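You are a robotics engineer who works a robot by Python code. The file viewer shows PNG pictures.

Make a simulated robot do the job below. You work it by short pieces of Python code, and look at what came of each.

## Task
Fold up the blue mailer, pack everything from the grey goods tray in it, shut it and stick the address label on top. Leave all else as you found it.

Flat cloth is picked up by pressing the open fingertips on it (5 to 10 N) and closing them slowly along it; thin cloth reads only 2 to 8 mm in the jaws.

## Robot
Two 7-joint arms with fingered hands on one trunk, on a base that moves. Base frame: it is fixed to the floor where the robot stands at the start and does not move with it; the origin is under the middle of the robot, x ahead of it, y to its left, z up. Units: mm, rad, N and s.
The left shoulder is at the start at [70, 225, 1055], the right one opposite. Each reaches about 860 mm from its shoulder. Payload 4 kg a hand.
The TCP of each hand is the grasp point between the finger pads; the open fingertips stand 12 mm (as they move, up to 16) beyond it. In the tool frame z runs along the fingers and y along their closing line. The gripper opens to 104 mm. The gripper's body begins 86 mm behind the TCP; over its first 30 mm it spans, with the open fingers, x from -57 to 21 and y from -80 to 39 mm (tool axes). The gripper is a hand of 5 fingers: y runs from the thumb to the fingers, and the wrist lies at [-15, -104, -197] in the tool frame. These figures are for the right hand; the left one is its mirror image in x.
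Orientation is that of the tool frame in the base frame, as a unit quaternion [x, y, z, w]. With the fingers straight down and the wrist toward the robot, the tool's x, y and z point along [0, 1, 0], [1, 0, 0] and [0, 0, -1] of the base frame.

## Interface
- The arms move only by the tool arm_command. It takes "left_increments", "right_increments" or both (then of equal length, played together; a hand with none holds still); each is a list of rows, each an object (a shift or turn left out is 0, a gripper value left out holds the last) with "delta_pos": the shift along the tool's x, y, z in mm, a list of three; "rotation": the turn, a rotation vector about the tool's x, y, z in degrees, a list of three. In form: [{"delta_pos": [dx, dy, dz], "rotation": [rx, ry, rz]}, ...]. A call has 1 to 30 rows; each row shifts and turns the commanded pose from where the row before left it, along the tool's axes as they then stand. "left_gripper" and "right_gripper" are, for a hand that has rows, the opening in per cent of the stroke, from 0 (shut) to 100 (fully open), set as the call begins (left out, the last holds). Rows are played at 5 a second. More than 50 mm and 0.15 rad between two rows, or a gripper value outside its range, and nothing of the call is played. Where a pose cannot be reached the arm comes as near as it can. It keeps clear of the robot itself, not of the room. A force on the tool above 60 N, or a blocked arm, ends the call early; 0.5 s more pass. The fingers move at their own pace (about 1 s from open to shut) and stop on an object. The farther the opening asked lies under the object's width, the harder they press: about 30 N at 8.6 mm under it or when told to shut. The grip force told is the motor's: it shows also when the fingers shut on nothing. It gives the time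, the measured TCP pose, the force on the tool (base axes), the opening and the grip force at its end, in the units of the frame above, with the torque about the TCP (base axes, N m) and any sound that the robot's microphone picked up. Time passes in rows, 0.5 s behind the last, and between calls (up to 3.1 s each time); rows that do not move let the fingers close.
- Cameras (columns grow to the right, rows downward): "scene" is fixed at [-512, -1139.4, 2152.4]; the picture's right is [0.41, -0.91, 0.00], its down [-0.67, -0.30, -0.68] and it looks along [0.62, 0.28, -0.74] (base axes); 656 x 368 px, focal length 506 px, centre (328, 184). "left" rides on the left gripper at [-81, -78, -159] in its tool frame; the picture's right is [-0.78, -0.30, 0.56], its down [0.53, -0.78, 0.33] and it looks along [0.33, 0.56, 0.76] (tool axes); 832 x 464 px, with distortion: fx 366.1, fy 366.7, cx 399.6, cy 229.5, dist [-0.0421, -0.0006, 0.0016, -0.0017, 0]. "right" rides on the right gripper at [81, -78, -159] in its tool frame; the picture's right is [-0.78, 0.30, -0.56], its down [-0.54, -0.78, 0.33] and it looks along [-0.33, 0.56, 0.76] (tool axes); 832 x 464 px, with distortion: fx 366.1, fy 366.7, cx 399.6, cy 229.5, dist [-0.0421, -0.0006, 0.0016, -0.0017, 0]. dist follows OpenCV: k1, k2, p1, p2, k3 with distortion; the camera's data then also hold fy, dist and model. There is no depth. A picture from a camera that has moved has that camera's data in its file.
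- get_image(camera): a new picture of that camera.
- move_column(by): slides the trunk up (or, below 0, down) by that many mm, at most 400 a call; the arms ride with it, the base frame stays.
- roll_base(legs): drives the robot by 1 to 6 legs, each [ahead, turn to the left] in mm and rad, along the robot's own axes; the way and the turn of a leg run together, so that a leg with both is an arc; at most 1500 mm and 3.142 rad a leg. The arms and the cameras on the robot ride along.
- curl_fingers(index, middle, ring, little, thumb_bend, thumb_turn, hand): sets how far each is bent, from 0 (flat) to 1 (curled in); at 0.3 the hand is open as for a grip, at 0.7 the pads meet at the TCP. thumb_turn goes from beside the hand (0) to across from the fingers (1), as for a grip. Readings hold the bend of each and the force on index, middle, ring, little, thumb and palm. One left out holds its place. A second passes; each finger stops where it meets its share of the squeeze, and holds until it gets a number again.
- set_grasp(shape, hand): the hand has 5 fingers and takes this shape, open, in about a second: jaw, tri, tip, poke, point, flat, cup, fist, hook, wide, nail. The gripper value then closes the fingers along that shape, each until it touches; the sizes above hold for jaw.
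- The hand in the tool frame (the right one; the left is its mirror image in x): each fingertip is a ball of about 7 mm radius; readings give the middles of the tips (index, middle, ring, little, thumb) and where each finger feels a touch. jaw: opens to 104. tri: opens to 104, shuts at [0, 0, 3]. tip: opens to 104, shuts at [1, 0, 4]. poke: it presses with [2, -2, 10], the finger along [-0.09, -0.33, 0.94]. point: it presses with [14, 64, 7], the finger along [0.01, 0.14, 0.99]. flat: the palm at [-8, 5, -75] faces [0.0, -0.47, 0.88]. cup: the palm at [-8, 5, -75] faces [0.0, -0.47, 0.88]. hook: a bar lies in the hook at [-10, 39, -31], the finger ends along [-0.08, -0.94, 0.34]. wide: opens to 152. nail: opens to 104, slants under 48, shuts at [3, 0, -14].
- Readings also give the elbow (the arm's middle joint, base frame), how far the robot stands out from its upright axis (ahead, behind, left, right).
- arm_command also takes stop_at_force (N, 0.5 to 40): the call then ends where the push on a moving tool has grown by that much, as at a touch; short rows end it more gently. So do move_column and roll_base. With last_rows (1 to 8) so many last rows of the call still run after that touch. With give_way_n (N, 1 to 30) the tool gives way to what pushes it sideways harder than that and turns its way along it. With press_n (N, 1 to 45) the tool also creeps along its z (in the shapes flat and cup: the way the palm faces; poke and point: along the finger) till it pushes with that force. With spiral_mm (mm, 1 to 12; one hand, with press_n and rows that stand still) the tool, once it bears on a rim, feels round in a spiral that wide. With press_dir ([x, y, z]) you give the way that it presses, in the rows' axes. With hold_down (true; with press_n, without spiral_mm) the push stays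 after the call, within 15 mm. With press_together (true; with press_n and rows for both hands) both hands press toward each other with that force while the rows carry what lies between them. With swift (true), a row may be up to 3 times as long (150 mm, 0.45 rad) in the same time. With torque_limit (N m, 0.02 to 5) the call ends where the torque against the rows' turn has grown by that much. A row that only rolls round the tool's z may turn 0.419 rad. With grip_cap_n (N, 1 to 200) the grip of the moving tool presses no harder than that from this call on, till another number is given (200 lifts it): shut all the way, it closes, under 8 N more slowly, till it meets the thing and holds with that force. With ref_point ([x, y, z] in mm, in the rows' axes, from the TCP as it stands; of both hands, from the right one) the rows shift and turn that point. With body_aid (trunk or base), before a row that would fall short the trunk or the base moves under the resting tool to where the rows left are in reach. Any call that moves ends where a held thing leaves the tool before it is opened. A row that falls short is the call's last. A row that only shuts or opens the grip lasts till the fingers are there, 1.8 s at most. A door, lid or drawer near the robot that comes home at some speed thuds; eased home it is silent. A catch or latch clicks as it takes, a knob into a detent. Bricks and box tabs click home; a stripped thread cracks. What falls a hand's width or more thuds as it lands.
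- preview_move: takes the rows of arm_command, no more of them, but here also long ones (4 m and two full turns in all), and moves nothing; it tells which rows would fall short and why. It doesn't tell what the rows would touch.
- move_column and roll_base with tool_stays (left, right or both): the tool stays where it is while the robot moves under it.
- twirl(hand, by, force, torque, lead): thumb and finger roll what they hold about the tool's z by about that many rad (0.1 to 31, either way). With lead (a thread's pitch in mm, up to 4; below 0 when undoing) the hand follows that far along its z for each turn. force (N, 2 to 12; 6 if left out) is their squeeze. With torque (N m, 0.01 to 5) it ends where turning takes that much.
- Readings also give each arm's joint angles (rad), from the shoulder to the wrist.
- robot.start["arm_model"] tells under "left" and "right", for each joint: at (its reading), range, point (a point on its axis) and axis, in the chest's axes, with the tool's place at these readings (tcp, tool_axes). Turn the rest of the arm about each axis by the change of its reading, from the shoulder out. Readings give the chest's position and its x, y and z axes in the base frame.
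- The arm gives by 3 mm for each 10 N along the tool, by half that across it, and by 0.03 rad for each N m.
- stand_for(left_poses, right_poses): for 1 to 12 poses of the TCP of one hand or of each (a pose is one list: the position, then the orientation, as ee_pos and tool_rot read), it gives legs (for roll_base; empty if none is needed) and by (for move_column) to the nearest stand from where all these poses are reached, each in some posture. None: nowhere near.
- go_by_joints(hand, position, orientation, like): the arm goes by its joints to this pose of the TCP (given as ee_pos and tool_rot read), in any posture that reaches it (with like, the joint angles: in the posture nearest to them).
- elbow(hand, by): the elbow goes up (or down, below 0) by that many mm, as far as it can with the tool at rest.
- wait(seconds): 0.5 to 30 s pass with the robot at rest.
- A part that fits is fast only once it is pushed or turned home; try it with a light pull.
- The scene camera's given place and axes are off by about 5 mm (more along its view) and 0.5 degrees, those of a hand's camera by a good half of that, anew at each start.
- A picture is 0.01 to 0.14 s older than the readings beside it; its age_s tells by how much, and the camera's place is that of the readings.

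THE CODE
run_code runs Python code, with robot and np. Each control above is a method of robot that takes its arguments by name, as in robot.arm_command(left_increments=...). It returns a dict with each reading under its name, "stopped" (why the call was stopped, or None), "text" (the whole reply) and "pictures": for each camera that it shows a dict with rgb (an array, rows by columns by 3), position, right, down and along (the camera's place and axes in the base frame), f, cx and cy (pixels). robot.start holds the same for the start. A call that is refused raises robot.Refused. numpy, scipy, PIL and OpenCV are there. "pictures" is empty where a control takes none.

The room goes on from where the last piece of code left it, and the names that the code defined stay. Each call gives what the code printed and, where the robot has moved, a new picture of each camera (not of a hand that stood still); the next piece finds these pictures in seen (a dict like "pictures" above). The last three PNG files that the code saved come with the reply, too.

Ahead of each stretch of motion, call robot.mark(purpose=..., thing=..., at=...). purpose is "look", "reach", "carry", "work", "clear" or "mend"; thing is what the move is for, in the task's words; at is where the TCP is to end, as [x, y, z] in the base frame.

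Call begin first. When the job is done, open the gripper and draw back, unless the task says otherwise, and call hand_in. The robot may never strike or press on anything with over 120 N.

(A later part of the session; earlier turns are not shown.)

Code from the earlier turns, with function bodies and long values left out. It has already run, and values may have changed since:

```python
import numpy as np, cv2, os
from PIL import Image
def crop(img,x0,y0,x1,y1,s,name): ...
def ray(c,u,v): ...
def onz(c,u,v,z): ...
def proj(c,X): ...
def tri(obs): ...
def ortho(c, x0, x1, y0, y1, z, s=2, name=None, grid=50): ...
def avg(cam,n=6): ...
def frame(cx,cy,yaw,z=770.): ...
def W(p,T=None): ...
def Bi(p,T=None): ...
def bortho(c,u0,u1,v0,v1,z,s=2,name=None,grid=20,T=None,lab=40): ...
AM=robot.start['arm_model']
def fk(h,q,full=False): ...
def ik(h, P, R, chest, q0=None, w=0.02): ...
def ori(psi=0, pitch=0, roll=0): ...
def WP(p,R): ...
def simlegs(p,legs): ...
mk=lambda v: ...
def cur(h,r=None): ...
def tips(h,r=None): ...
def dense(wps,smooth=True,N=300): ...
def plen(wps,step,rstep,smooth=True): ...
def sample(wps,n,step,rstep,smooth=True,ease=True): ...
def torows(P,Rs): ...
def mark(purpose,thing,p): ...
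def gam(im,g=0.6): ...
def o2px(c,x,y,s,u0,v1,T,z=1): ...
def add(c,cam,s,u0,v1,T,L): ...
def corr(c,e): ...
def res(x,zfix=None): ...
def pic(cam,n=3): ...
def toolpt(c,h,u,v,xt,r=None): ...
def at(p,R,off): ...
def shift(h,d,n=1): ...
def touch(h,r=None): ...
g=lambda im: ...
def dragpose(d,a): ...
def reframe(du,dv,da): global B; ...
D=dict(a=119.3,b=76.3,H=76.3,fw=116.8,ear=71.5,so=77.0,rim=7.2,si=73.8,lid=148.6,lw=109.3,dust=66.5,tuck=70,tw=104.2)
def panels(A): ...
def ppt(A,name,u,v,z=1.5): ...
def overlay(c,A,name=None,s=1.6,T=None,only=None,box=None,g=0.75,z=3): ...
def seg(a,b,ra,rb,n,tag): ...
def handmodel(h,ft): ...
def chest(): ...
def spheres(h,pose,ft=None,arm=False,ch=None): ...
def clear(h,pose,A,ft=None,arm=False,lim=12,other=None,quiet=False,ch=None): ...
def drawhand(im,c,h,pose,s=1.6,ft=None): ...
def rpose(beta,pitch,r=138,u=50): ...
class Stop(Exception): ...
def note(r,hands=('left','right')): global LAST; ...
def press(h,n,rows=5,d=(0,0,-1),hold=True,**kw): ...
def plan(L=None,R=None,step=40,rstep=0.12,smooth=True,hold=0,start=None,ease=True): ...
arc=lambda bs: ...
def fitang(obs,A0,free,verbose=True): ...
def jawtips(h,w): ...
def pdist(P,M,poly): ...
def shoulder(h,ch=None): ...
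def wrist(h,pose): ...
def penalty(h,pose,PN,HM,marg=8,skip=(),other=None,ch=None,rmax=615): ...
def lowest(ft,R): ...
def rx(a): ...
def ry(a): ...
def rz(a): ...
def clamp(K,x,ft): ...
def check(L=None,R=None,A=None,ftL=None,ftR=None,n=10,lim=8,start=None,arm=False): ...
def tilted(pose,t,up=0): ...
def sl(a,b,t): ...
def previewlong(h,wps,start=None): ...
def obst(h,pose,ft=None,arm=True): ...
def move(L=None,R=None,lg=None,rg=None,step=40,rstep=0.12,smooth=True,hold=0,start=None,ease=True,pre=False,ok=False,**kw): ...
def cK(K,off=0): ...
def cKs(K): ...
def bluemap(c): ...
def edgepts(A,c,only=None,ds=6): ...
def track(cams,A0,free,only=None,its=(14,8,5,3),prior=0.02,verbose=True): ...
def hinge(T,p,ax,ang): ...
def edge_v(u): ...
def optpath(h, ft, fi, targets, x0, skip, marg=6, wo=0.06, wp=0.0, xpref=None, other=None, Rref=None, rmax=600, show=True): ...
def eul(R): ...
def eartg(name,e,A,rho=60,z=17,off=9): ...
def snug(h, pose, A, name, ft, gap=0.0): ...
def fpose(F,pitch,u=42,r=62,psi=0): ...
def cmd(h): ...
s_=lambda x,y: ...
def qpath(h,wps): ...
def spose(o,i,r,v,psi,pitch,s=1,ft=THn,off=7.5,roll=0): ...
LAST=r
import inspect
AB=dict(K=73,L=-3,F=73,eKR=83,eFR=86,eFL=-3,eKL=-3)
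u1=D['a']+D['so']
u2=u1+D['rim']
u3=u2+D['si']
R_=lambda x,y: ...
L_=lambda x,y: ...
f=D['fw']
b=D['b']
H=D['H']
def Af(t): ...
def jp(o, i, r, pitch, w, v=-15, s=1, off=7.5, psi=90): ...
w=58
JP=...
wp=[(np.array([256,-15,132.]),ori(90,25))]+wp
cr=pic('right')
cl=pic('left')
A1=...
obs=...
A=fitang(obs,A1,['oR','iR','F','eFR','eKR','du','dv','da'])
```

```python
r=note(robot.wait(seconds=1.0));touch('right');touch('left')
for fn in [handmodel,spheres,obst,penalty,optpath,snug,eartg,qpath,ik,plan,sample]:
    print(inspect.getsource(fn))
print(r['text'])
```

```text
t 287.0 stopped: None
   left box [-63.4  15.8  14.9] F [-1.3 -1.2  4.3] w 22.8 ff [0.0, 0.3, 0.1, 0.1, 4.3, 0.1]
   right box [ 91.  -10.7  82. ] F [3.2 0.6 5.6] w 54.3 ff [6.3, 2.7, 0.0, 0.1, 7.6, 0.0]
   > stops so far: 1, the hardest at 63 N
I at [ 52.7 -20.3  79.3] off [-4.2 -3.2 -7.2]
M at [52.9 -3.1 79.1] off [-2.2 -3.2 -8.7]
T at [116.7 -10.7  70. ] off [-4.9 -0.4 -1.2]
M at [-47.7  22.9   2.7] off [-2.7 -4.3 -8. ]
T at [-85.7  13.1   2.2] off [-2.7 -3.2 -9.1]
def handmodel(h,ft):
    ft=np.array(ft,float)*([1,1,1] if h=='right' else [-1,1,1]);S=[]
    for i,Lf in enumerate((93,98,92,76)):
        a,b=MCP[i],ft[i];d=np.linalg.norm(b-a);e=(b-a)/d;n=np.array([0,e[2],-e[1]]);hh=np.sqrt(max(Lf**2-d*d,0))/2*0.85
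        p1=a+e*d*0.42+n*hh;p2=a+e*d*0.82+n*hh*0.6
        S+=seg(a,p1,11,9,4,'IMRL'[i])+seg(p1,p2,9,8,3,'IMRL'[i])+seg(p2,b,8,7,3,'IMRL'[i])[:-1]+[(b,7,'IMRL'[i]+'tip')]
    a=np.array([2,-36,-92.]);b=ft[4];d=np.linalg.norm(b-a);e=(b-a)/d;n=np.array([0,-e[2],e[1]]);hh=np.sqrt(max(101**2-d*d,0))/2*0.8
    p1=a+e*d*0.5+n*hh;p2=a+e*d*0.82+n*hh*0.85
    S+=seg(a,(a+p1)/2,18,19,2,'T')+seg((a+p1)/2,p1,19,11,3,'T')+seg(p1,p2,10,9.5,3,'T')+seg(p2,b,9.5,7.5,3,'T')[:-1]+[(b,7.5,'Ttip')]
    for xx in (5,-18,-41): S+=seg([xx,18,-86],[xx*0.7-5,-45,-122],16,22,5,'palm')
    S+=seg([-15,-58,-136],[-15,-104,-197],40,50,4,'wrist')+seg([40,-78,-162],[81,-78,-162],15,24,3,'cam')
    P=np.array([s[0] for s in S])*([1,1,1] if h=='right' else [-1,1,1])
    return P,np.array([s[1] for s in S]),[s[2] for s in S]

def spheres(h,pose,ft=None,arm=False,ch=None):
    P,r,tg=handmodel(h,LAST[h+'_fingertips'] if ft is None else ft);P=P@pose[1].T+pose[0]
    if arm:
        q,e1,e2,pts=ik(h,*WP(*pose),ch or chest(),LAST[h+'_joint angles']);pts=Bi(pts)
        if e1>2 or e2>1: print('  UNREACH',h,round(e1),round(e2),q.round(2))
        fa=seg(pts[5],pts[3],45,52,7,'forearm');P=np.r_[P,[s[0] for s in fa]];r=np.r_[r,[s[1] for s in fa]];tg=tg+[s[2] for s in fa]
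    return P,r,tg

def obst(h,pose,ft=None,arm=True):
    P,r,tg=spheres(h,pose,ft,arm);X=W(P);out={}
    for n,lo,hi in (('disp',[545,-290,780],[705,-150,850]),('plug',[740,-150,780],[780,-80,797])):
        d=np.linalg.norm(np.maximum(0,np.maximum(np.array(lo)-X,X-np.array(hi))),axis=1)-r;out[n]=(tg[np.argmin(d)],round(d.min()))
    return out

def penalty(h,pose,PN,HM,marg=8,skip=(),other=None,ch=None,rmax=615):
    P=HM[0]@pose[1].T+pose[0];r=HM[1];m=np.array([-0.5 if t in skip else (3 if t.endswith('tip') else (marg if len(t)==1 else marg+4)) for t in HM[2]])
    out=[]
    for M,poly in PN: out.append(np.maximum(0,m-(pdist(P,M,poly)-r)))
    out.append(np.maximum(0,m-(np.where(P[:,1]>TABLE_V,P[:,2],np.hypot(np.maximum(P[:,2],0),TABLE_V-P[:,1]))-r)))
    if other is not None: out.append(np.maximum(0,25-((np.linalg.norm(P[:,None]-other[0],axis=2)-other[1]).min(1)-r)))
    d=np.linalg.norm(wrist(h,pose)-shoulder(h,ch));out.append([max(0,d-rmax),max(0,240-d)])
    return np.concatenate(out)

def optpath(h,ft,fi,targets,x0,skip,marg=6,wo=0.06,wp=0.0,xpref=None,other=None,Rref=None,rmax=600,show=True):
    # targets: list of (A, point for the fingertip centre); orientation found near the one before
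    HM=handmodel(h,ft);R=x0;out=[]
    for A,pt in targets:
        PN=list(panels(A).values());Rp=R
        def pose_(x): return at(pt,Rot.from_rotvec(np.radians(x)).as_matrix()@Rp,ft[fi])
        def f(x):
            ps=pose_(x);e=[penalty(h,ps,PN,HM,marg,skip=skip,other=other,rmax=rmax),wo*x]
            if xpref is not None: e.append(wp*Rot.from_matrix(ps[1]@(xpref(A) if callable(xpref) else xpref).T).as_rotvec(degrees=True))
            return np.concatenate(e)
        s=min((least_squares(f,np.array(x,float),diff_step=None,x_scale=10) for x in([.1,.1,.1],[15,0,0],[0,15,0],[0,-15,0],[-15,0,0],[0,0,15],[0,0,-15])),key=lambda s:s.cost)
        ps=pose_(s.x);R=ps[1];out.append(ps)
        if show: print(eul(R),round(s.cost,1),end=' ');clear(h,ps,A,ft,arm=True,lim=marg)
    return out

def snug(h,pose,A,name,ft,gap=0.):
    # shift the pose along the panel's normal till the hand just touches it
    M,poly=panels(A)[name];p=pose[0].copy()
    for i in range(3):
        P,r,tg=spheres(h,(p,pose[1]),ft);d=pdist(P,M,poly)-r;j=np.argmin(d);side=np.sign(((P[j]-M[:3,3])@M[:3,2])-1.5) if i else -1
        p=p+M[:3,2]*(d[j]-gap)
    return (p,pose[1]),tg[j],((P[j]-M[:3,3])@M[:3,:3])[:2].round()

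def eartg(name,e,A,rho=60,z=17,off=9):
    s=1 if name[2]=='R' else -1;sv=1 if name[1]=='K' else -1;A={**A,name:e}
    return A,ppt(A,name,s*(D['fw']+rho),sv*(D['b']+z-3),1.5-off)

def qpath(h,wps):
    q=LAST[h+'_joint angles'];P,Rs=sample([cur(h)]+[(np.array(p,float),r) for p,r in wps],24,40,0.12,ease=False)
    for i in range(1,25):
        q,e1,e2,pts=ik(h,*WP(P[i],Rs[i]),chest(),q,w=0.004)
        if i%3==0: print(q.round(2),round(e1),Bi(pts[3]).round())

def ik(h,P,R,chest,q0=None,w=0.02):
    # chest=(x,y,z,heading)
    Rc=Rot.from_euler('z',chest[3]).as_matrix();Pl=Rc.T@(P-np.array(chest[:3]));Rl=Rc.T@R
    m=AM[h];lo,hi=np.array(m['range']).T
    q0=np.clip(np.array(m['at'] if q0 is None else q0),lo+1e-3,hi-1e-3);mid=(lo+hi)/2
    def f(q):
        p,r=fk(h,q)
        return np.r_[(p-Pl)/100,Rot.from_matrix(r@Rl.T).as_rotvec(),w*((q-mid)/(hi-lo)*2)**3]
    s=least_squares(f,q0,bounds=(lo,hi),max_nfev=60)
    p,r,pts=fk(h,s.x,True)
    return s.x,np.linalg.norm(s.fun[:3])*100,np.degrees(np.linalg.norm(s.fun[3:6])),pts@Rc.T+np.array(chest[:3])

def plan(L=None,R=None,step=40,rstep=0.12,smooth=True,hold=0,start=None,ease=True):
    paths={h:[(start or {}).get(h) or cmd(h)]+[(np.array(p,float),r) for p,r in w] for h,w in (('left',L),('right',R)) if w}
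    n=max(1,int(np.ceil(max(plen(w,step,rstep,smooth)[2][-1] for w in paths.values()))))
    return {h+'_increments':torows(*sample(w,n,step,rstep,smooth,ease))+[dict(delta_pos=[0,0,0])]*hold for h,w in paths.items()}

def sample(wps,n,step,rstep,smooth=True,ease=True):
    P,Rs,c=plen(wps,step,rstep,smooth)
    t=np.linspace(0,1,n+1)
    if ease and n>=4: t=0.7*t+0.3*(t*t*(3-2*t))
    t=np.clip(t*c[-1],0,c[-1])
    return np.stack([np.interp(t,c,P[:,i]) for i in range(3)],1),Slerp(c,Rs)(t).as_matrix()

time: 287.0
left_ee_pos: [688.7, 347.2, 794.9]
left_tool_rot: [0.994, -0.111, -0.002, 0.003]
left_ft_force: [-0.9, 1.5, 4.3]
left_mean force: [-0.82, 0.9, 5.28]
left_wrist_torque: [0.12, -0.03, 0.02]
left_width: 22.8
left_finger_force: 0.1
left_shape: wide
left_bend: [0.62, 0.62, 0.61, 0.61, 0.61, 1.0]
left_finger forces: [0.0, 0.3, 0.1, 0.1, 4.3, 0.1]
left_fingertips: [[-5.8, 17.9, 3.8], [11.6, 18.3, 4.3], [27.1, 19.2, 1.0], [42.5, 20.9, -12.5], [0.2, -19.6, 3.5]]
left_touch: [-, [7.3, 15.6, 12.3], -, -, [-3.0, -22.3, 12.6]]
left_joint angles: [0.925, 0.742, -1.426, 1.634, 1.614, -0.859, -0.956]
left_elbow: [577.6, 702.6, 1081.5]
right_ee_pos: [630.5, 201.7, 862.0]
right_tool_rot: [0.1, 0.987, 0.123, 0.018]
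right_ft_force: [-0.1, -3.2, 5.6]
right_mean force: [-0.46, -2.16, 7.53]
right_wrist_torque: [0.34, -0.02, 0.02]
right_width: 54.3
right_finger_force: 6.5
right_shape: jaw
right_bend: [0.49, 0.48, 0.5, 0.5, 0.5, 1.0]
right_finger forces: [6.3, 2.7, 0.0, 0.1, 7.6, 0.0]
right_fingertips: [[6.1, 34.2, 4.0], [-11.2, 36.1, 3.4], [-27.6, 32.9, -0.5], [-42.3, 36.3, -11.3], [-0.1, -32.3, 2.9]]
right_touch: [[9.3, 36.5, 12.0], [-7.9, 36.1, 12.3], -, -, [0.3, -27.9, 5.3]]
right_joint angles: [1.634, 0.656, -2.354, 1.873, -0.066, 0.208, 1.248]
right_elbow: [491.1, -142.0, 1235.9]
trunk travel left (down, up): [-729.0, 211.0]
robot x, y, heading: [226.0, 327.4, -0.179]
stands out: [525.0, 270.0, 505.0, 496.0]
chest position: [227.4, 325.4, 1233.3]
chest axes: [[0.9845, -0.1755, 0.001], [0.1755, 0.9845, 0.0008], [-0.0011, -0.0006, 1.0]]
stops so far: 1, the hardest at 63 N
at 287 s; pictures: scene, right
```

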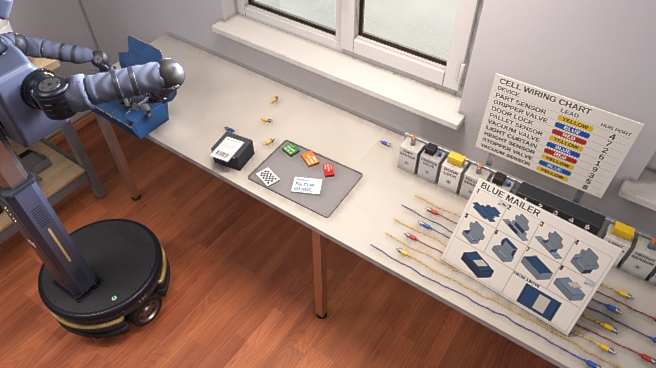

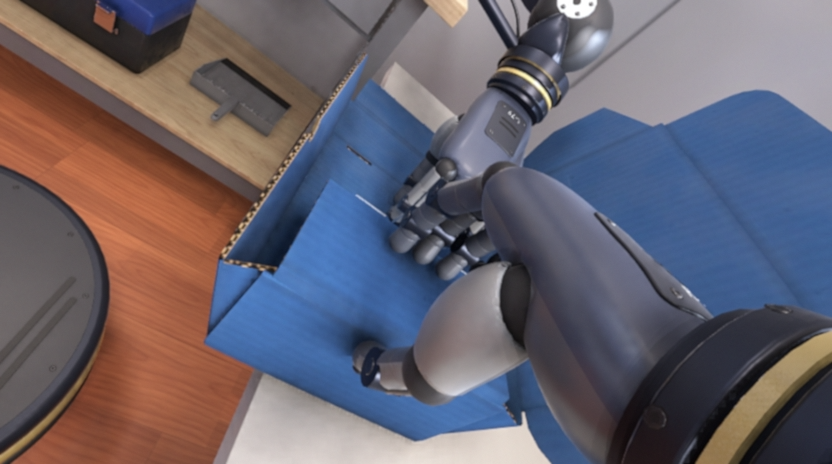

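```python
cr=pic('right');cl=pic('left')
A1=track([cl],{**AB,'oR':95,'iR':92,'eFR':110,'eKR':108,'K':77,'du':1,'dv':2},['F','K','du','dv','da'],only=['base','F','K','L','dR','eFL','oL'])
A2=track([cr],{**AB,'oR':95,'iR':92,'eFR':110,'eKR':108,'K':77,'du':1,'dv':2},['F','K','L','du','dv'],only=['base','F','K','L','T','dL','dR','eFL','oL','iL'])
reframe(1.5,2.0,0.4)
AB.update(F=75.5,K=77.5,oR=95,iR=92,eFR=109,eKR=106)
ftL=jawtips('left',56)
oth=spheres('right',cur('right'),None)
tg=[eartg('eKL',e,AB,rho=rho,z=z,off=9) for e,rho,z in[(-3,55,52),(20,54,52),(45,52,52),(70,50,52),(95,50,52),(120,50,52),(142,50,52)]]
pref=lambda A:ori(np.interp(A['eKL'],[0,70,140],[-10,0,30]),0,np.interp(A['eKL'],[0,70,140],[-35,-20,-10]))
EL=optpath('left',ftL,0,tg,ori(-10,0,-35),('Itip',),marg=5,wo=0.04,wp=0.08,xpref=pref,other=oth)
```

```text
{'F': 72.2, 'K': 78.6, 'du': 2.2, 'dv': 5.8, 'da': 0.0} n [85] med 0.21
{'F': 88.6, 'K': 65.7, 'L': 10.8, 'du': 6.0, 'dv': -12.8} n [239] med 0.78
frame [661.6 286.6 780. ] -11.65
[ -9.  -9. -37.] 0.4 left [-187.   66.   50.] Itip/eKL:0 Mtip/eKL:4 I/eKL:5
[ -7.  -4. -33.] 0.1 left [-183.   43.   53.] Itip/eKL:0 I/eKL:5
[ -3.  -3. -29.] 0.1 left [-170.   23.   58.] Itip/eKL:0 I/eKL:5
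[  3.  -3. -27.] 0.3 left [-148.    9.   61.] Itip/eKL:0 I/eKL:5
[ 14.  -2. -27.] 0.7 left [-120.    2.   62.] Itip/eKL:1 I/eKL:4
[ 26.   2. -27.] 1.2   UNREACH left 2 5 [-0.23  0.14 -0.34  2.2   2.86  1.16 -2.11]
left [-90.   6.  59.] Itip/eKL:1 I/eKL:4
[ 36.   7. -27.] 1.8 left [-66.  19.  54.] Itip/eKL:1 I/eKL:4
at 287 s; pictures: none, as the robot has not moved
```

```python
print(np.array(AM['left']['range']).round(2).tolist())
tg=[eartg('eKL',e,AB,rho=rho,z=z,off=9) for e,rho,z in[(-3,55,54),(20,54,55),(45,52,56),(70,50,57),(95,50,58),(120,50,58),(142,50,58)]]
pref=lambda A:ori(np.interp(A['eKL'],[0,70,140],[-12,-8,0]),np.interp(A['eKL'],[0,70,140],[-8,5,22]),np.interp(A['eKL'],[0,70,140],[-35,-28,-25]))
EL=optpath('left',ftL,0,tg,ori(-10,0,-35),('Itip',),marg=4,wo=0.03,wp=0.12,xpref=pref,other=oth)
app=[(np.array([-66,10,60.]),ori(-88,0)),(np.array([-95,5,112.]),ori(-72,0,-8)),(np.array([-165,22,122.]),ori(-45,-3,-22)),(np.array([-215,55,100.]),ori(-22,-8,-32)),(np.array([-212,76,68.]),ori(-14,-9,-36))]
check(L=app+[EL[0]],A=AB,ftL=ftL,n=14,lim=10)
qpath('left',app+EL)
move(L=app+EL,pre=True)
```

```text
[[-1.15, 2.97], [-0.4, 2.57], [-2.57, 2.57], [0.03, 2.51], [-2.86, 2.86], [-2.01, 2.01], [-3.0, 3.0]]
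[-12.  -8. -35.] 0.0 left [-188.   67.   52.] Itip/eKL:1
[-11.  -4. -33.] 0.0 left [-186.   45.   57.] Itip/eKL:0
[-10.   0. -31.] 0.0 left [-173.   25.   60.] Itip/eKL:0
[ -8.   5. -28.] 0.0 left [-153.   11.   62.] Itip/eKL:0
[ -5.  11. -29.] 0.1 left [-128.    4.   61.] Itip/eKL:1 I/eKL:4
[ -2.  19. -28.] 0.1 left [-102.    7.   56.] Itip/eKL:1 I/eKL:4
[  0.  25. -27.] 0.2 left [-83.  18.  50.] Itip/eKL:1 I/eKL:4
9 left [-180.   28.  120.] R/dL:7
13 left [-211.   76.   66.] Itip/eKL:7
14 left [-188.   67.   52.] Itip/eKL:1 I/eKL:5 Mtip/eKL:5
[ 0.82  0.83 -1.12  1.84  1.49 -1.05 -0.61] 0 [-412. -195.  299.]
[ 0.79  0.94 -1.04  1.87  1.55 -1.04 -0.4 ] 0 [-436. -219.  314.]
[ 0.7   1.   -0.91  1.81  1.62 -1.05 -0.26] 0 [-450. -243.  316.]
[ 0.57  1.02 -0.73  1.7   1.66 -1.06 -0.15] 0 [-453. -264.  306.]
[ 0.47  0.9  -0.58  1.52  1.6  -1.05 -0.04] 0 [-431. -263.  270.]
[ 0.21  0.99 -0.58  1.84  1.27 -0.69  0.35] 0 [-449. -320.  272.]
[ 0.05  0.98 -0.68  2.11  0.27 -0.57  1.23] 0 [-444. -351.  260.]
[-0.13  0.64 -0.63  2.08 -0.41 -0.66  1.48] 0 [-364. -391.  182.]
20 rows: ['every row is in reach']
at 287 s; pictures: scene
```

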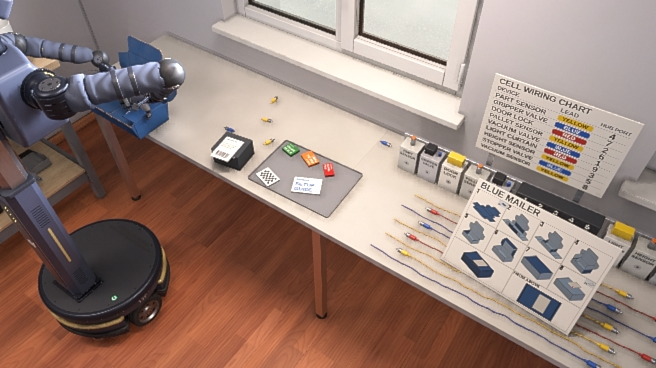

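```python
mark('work','holding the mailer',cur('right')[0])
press('right',14,rows=3)
app[2]=(np.array([-170,12,120.]),ori(-45,-3,-22));app[3]=(np.array([-220,52,98.]),ori(-22,-8,-32))
mark('reach','back left ear of the mailer',app[-1][0])
r=move(L=app,lg=37,step=38);print(tips('left').round(1))
cr=pic('right');cl=pic('left')
overlay(cr,AB,'b.png',s=1.5)
overlay(cl,AB,'c.png',s=1.5)
```

```text
t 288.1 stopped: None
   left box [-65.1  14.3  15. ] F [ 0.9 -0.7  5. ] w 23.6 ff [0.0, 0.0, 0.1, 0.1, 5.6, 0.0]
   right box [ 89.3 -13.5  81.8] F [ 2.7 -0.5 12.8] w 54.6 ff [9.6, 3.1, 0.0, 0.0, 1.8, 0.1]
   > stops so far: 1, the hardest at 63 N
I at [ 52.7 -23.5  79.7] off [-2.9 -3.7 -8.1]
M at [52.3 -5.5 80. ] off [-1.2 -3.1 -7.8]
T at [116.3 -13.2  69.1] off [-6.2  0.1 -1.3]
t 291.2 stopped: None
   left box [-212.4   76.1   69.7] F [ 0.5 -0.1 -0.6] w 55.9 ff [0.1, 0.0, 0.0, 0.2, 0.0, 0.1]
   right box [ 89.3 -13.2  81.5] F [ 2.8 -1.4 12.9] w 55.0 ff [5.8, 6.1, 0.0, 0.0, 1.0, 0.0]
   > stops so far: 1, the hardest at 63 N
[[-194.3  106.4   65.8]
 [-207.4  109.5   55.8]
 [-221.2  115.1   48.8]
 [-240.7  123.    50.1]
 [-222.6   42.2   72.5]]
at 291 s; pictures: scene, left, b.png, c.png
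```

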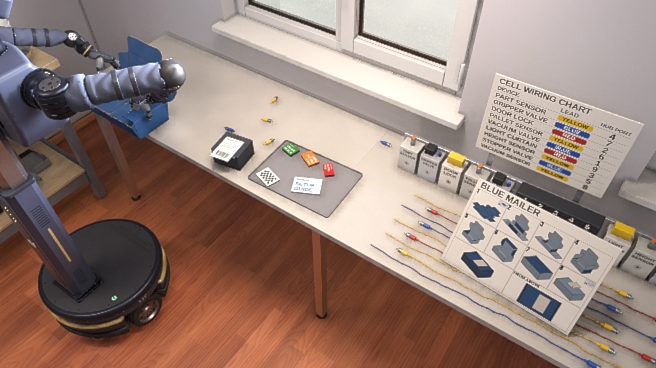

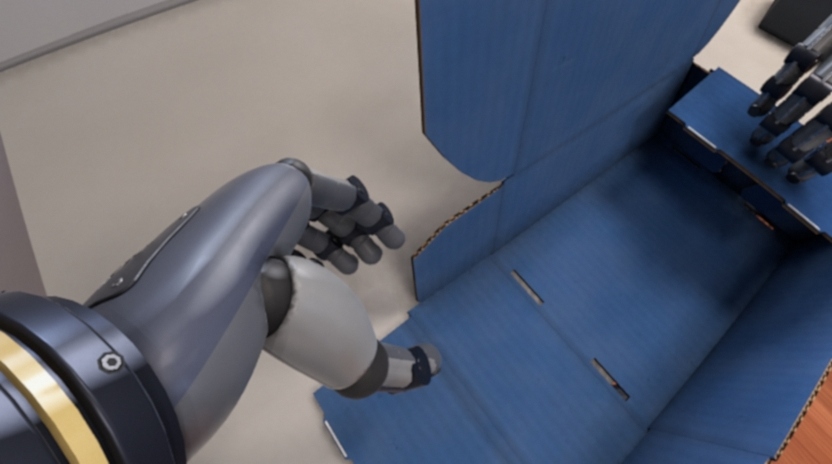

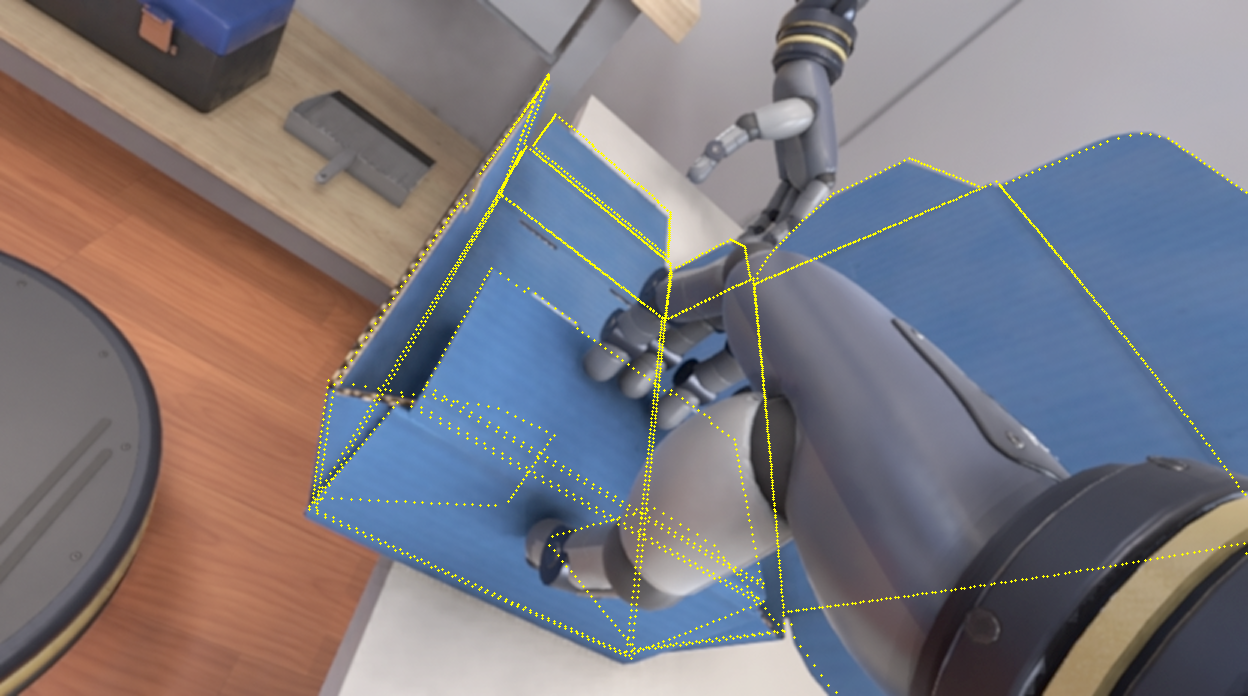

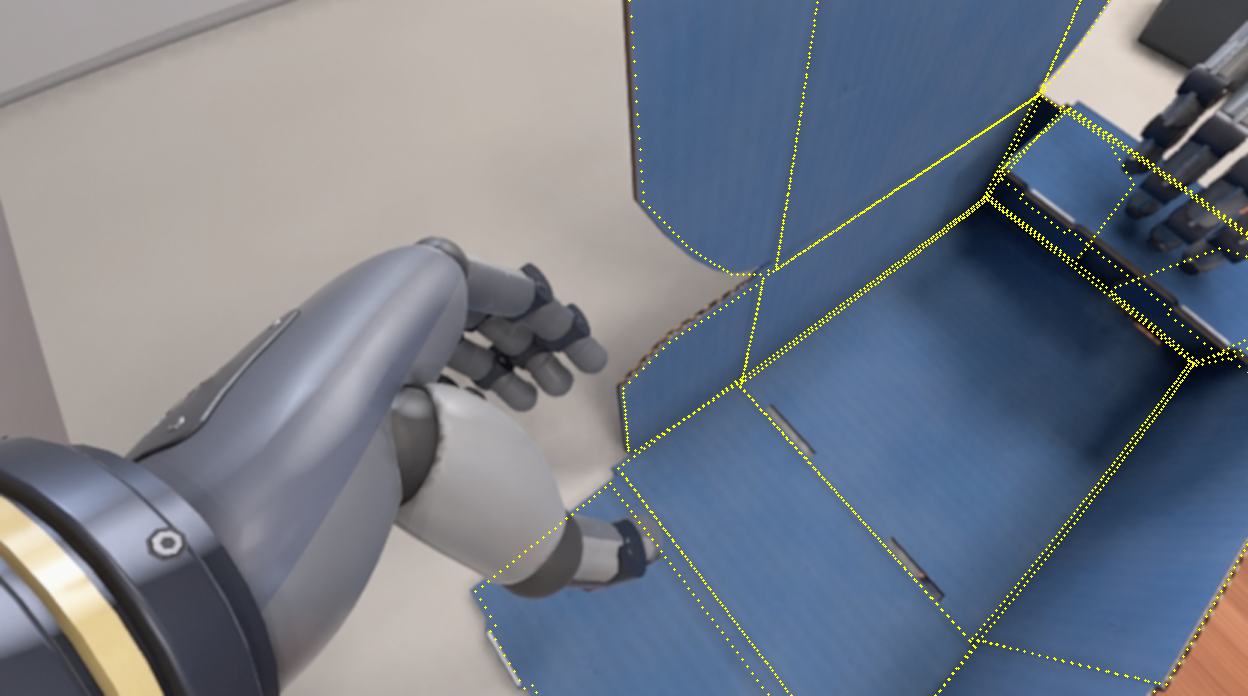

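```python
mark('work','back left ear of the mailer',EL[-1][0])
r=move(L=EL,step=18);touch('left')
r=note(robot.wait(seconds=6))
cr=pic('right');cl=pic('left')
A=track([cl],{**AB,'eKL':140},['eKL','K'],only=['eKL','K','L','dL'])
overlay(cl,A,'c.png',s=1.5)
```

```text
t 294.3 stopped: None
   left box [-83.9  20.   49.4] F [ 0.2 -1.7  1.6] w 56.3 ff [0.8, 0.0, 0.0, 0.0, 0.1, 0.1]
   right box [ 90.1 -12.7  80.3] F [ 1.3 -0.8 12.7] w 55.0 ff [6.1, 6.5, 0.1, 0.1, 0.9, 0.0]
   > stops so far: 1, the hardest at 63 N
I at [-77.1  59.   59.1] off [ 7.   6.  -3.1]
t 300.4 stopped: None
   left box [-84.2  19.8  49. ] F [ 0.  -1.2  0.4] w 56.3 ff [0.5, 0.0, 0.1, 0.0, 0.1, 0.1]
   right box [ 90.  -12.7  80.3] F [ 2.6  0.  12.8] w 55.0 ff [5.9, 6.6, 0.0, 0.0, 0.8, 0.0]
   > stops so far: 1, the hardest at 63 N
{'eKL': 145.1, 'K': 76.9} n [47] med 0.51
at 300 s; pictures: scene, left, c.png
```

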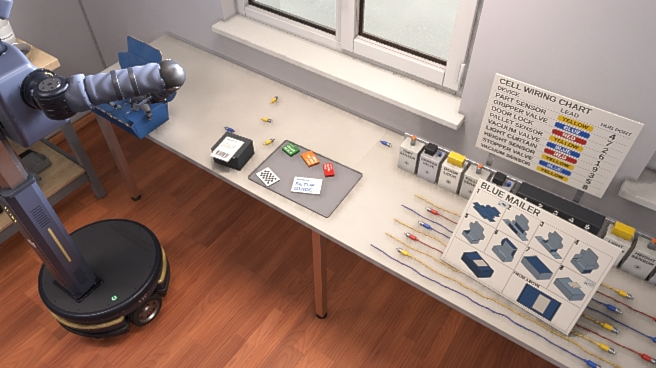

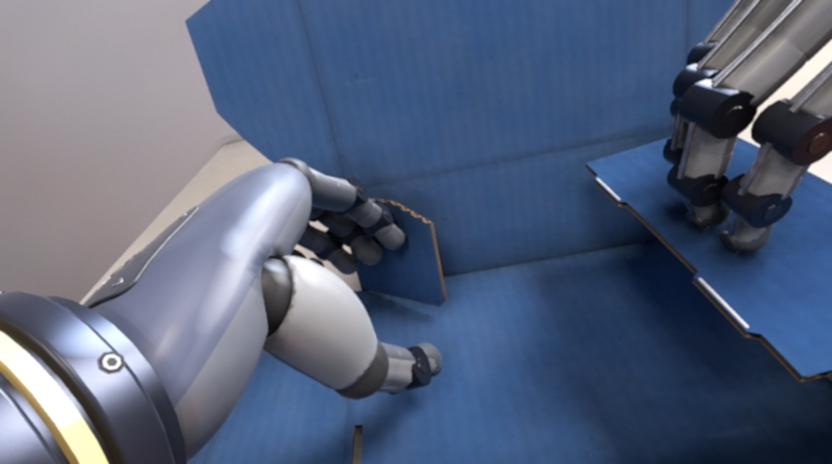

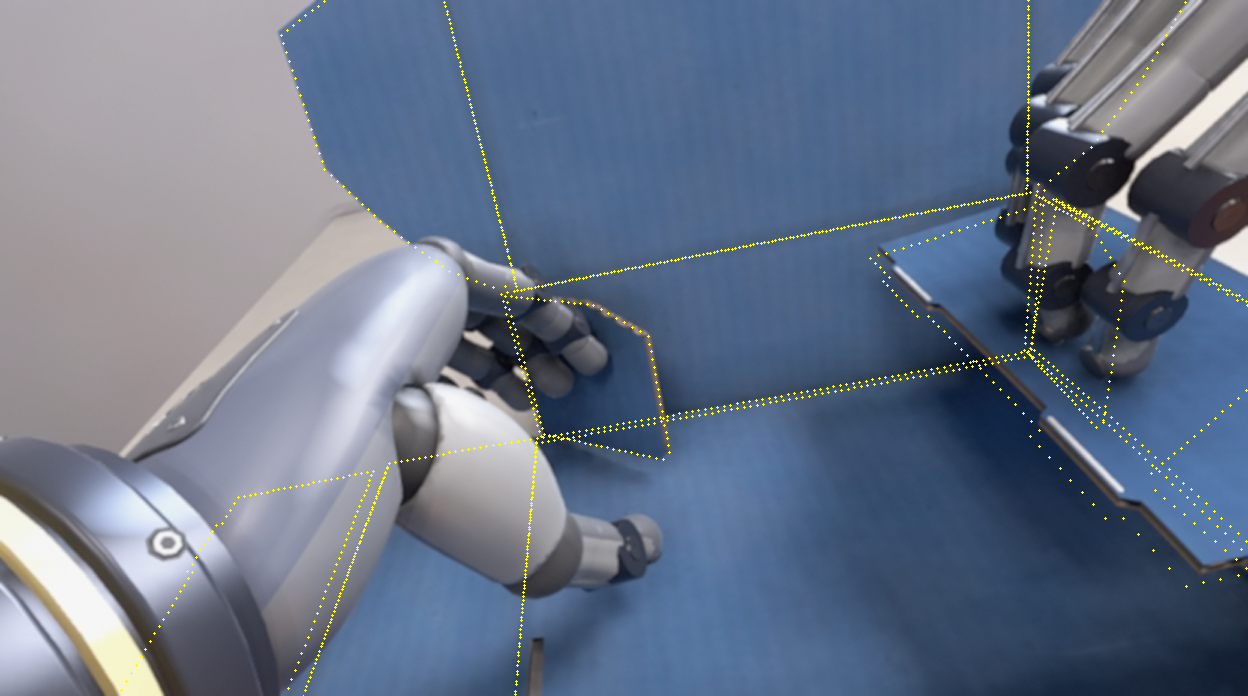

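```python
def widetips(h,w):
    z=4-17.5*(max(0,w-80)/72)**2
    t=np.array([[6,7+w/2,z],[-11,7+w/2+2*max(0,w-104)/48,z],[-27.5,8+w/2,z-4],[-42,10+w*.45,z-23],[0,-8-w/2,z-1]],float)
    return t*([1,1,1] if h=='right' else [-1,1,1])
def gpose(K,d,up,w,R,e=90):
    ft=widetips('left',w);G=(ft[0]+ft[1])/2
    p=ppt({'K':K,'eKL':e},'eKL',-(f+d),b+H-2-3.5*d/48.5)+[0,0,up]
    return at(p,R,G),ft
AB.update(eKL=88,K=77)
for K,F,d,up,w_,Rg in[(77,75.5,40,8,152,ori(15,10,-14)),(90,90,45,2,108,ori(15,10,-14))]:
    ps,ft=gpose(K,d,up,w_,Rg);print((ps[0]+ft@ps[1].T)[[0,1,4]].round().tolist())
    clear('left',ps,{**AB,'K':K,'F':F,'eKL':90},ft,arm=True,lim=14,other=spheres('right',cur('right'),None))
ret=[(np.array([-104,8,62.]),ori(2,21,-26)),(np.array([-122,-6,92.]),ori(6,14,-22)),(np.array([-120,-18,112.]),ori(10,9,-18))]
g0,_=gpose(77,40,8,152,ori(15,10,-14))
check(L=ret,A=lambda t:{**AB,'eKL':np.interp(t,[0,.5,1],[145,95,88])},ftL=ftL,n=6,lim=10)
check(L=[g0],A=AB,ftL=widetips('left',152),n=5,lim=10,start={'left':ret[-1]})
move(L=ret+[g0],pre=True);qpath('left',ret+[g0])
```

```text
[[-108.0, 55.0, 90.0], [-125.0, 52.0, 86.0], [-65.0, -104.0, 61.0]]
left [-87. -22.  61.] Mtip/eKL:2 Ttip/F:3 T/F:4 Itip/eKL:4 M/eKL:8 I/eKL:10
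[[-109.0, 33.0, 76.0], [-124.0, 29.0, 72.0], [-78.0, -84.0, 55.0]]
left [-96. -26.  66.] Ttip/F:-1 Mtip/eKL:-1 Itip/eKL:0 T/F:3 I/eKL:5 M/eKL:5
1 left [-96.  13.  55.] Itip/eKL:2 I/eKL:6
2 left [-108.    5.   66.] Itip/eKL:3 I/eKL:6
3 left [-118.   -1.   81.] Itip/eKL:4
3 left [-100.  -20.   81.] Ttip/F:1
4 left [-93. -21.  70.] Ttip/F:1 T/F:4 Mtip/eKL:10
5 left [-87. -22.  61.] Mtip/eKL:0 Ttip/F:3 T/F:4 Itip/eKL:5 M/eKL:7
5 rows: ['every row is in reach']
[-0.14  0.7  -0.59  2.15 -0.28 -0.71  1.4 ] 0 [-381. -393.  195.]
[-0.11  0.78 -0.6   2.22 -0.18 -0.82  1.39] 0 [-400. -383.  210.]
[-0.06  0.83 -0.6   2.29 -0.07 -0.95  1.36] 0 [-413. -372.  222.]
[-0.01  0.83 -0.62  2.36 -0.   -1.1   1.33] 0 [-413. -359.  223.]
[ 0.07  0.83 -0.66  2.39  0.04 -1.24  1.33] 0 [-412. -343.  222.]
[-0.04  0.63 -0.59  2.37 -0.09 -1.31  1.18] 0 [-361. -368.  179.]
[-0.11  0.49 -0.56  2.32 -0.21 -1.29  1.09] 0 [-322. -388.  157.]
[-0.13  0.44 -0.6   2.26 -0.29 -1.27  1.11] 0 [-307. -393.  151.]
at 300 s; pictures: scene
```

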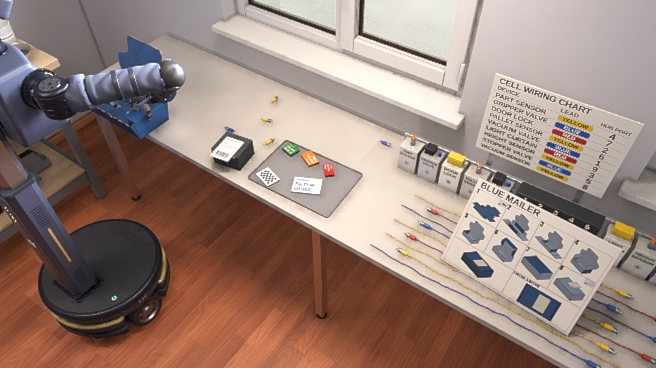

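```python
Rg=ori(11,10,-13)
g0,_=gpose(77,42,10,152,Rg)
ret=[(np.array([-104,8,62.]),ori(2,21,-26)),(np.array([-121,-6,92.]),ori(5,14,-22)),(np.array([-120,-22,110.]),ori(8,9,-18))]
dn=[(np.array([-108,-34,100.]),ori(10,9,-15)),(g0[0]+[-2,-6,14],Rg),g0]
check(L=dn,A=AB,ftL=widetips('left',152),n=6,lim=10,start={'left':ret[-1]})
mark('reach','back left ear and front wall of the mailer',g0[0])
r=move(L=ret,lg=37,step=25)
r=move(L=dn,lg=100,step=12);touch('left');print(tips('left').round(1));print(LAST['left_fingertips'],LAST['left_bend'])
cr=pic('right');cl=pic('left')
A=track([cl],AB,['eKL','K','F'],only=['eKL','K','L','dL','F'])
overlay(cl,A,'c.png',s=1.5);overlay(cr,A,'b.png',s=1.5)
```

```text
5 left [-93. -30.  71.] Mtip/eKL:8 Ttip/F:10
6 left [-93. -26.  63.] Mtip/eKL:2 Itip/eKL:7 Ttip/F:8 T/F:9 M/eKL:10
t 301.7 stopped: None
   left box [-118.5  -23.5  111.2] F [ 0.2 -0.3 -0.1] w 56.3 ff [0.0, 0.0, 0.0, 0.0, 0.1, 0.1]
   right box [ 90.1 -12.7  80.2] F [ 3.  -1.6 12.8] w 55.2 ff [5.7, 6.2, 0.1, 0.1, 0.8, 0.0]
   > stops so far: 1, the hardest at 63 N
t 303.4 stopped: None
   left box [-92.2 -26.1  65.9] F [-1.2 -5.5 11. ] w 152.2 ff [0.0, 0.1, 0.0, 0.0, 12.1, 0.1]
   right box [ 89.9 -13.   80. ] F [ 3.8  0.2 13.9] w 54.8 ff [6.3, 6.6, 0.1, 0.0, 1.0, 0.1]
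   > stops so far: 1, the hardest at 63 N
T at [-83.6 -93.6  75.8] off [-6.6 16.1  7.6]
[[-107.    51.4   95.1]
 [-123.7   49.4   88.9]
 [-138.8   45.6   89.5]
 [-160.8   32.9  104.6]
 [ -77.1 -109.7   68.3]]
[[-6.3, 82.5, -15.2], [11.5, 83.2, -12.9], [26.4, 82.9, -17.1], [46.3, 77.9, -38.4], [-0.1, -83.4, -16.3]] [0.14, 0.16, 0.13, 0.0, 0.0, 1.0]
{'eKL': 84.9, 'K': 77.4, 'F': 77.9} n [110] med 0.13
at 303 s; pictures: scene, left, c.png, b.png
```

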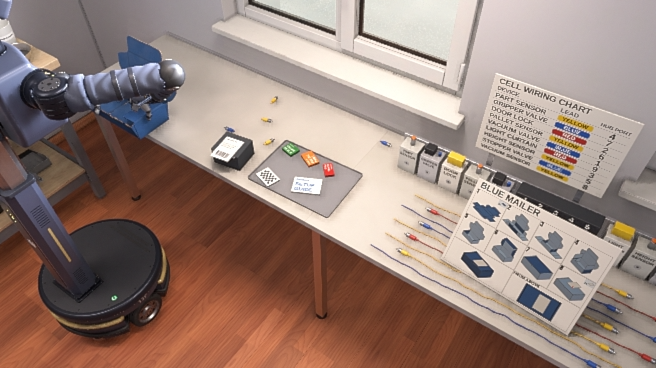

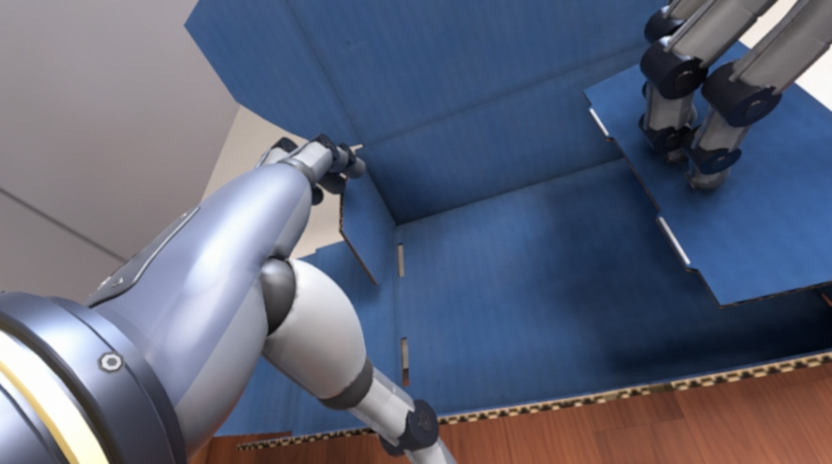

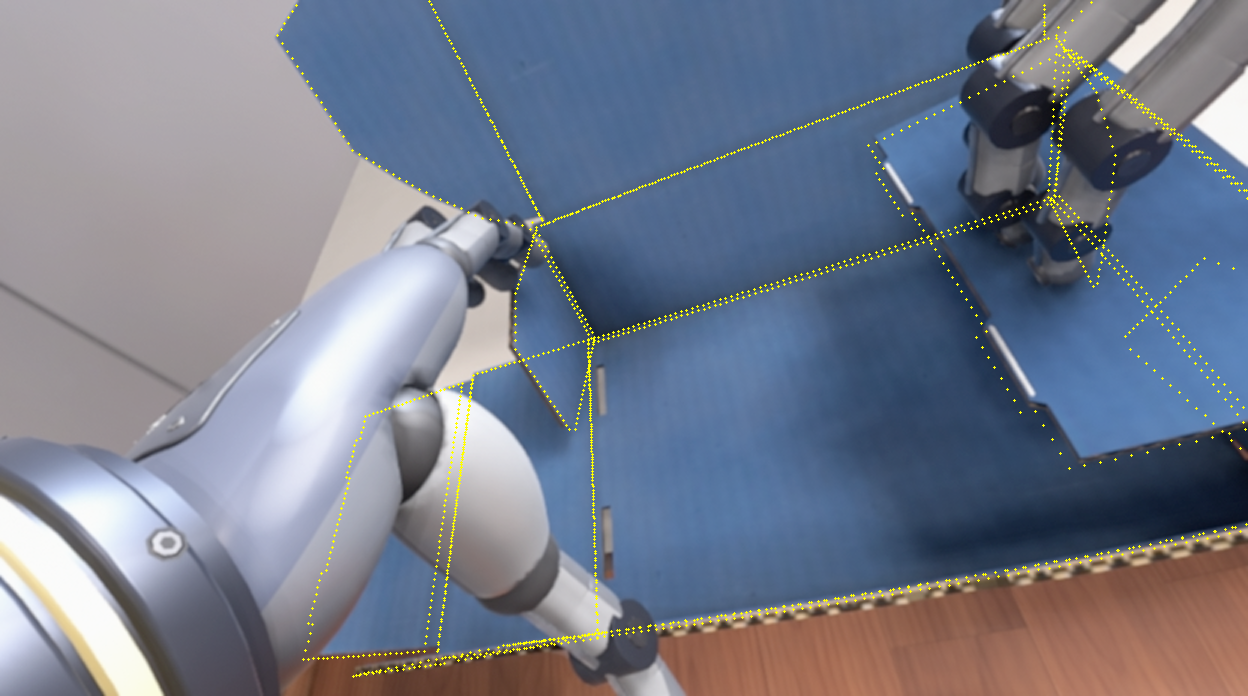

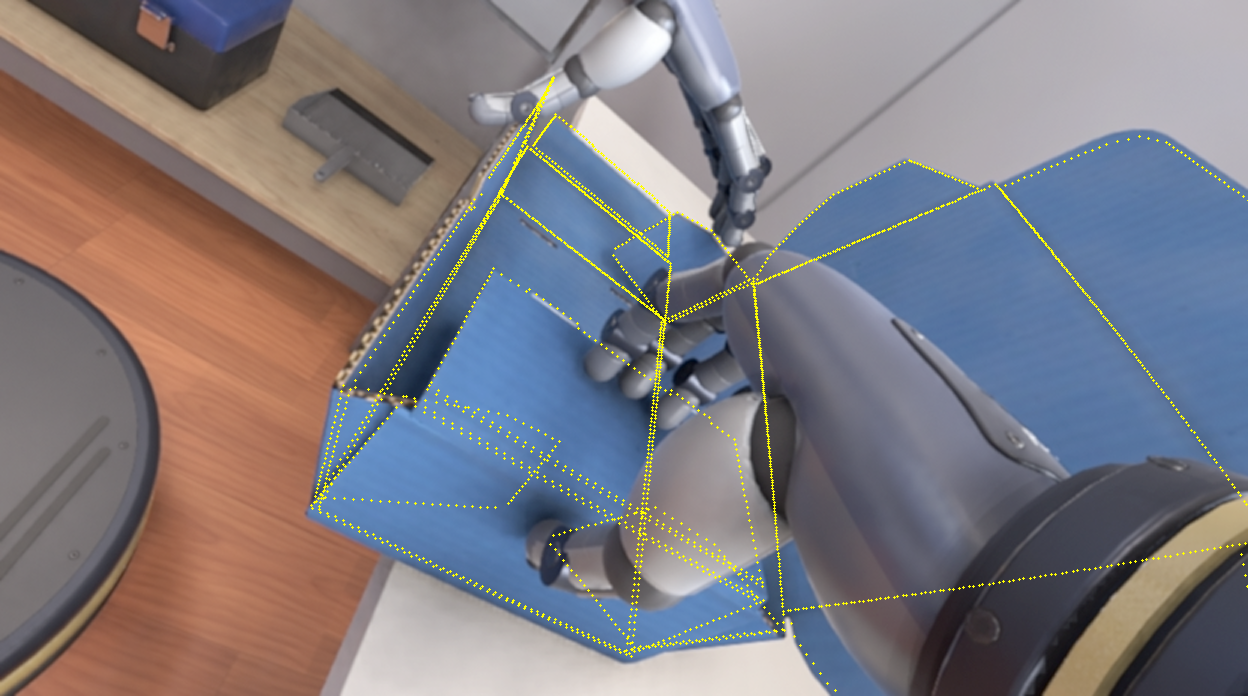

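```python
tR=jawtips('right',60)[1]*[0,1,1]
e1=at([64,-14,98.5],ori(90,26),tR)
print((e1[0]+jawtips('right',60)@e1[1].T).round())
l1=(np.array([-94,-26,66.5]),Rg)
mark('mend','right inner wall of the mailer',e1[0])
r=move(R=[e1],L=[l1],rg=58,lg=100,step=5,rstep=0.06);touch('right');touch('left');print(tips('right').round(1));print(tips('left').round(1))
cr=pic('right');cl=pic('left')
A=track([cl],{**AB,'eKL':85},['eKL','K','F'],only=['eKL','K','L','dL','F'])
A=track([cr,cl],{**A,'oR':88,'iR':80,'eFR':92,'eKR':90},['oR','iR','eFR','eKR'],only=['oR','iR','eFR','eKR'])
overlay(cl,A,'c.png',s=1.5);overlay(cr,A,'b.png',s=1.5)
```

```text
[[ 64. -20.  99.]
 [ 64.  -3.  98.]
 [ 65.  14. 103.]
 [ 71.  28. 112.]
 [132. -14.  67.]]
t 305.4 stopped: None
   left box [-96.4 -27.7  69.9] F [0.2 1.  0. ] w 151.5 ff [0.1, 0.1, 0.0, 0.0, 0.2, 0.1]
   right box [100.2 -14.9  88.5] F [ 0.6 -0.2  0.4] w 60.3 ff [0.1, 1.1, 0.0, 0.0, 0.1, 0.0]
   > stops so far: 1, the hardest at 63 N
M at [61.1 -3.  93. ] off [-3.8  0.2 -7.1]
no touch
[[ 65.  -20.5 101.5]
 [ 64.9  -3.2 100. ]
 [ 66.   13.1 104.9]
 [ 69.2  29.4 116.4]
 [133.1 -15.   69.1]]
[[-112.    49.7   99.1]
 [-128.8   47.4   93. ]
 [-143.7   43.5   93.7]
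 [-165.5   30.5  108.9]
 [ -80.3 -110.7   70.9]]
{'eKL': 84.5, 'K': 76.8, 'F': 82.3} n [72] med 0.45
{'oR': 85.1, 'iR': 89.1, 'eFR': 64.8, 'eKR': 66.4} n [56, 19] med 2.11
at 305 s; pictures: scene, right, left, c.png, b.png
```

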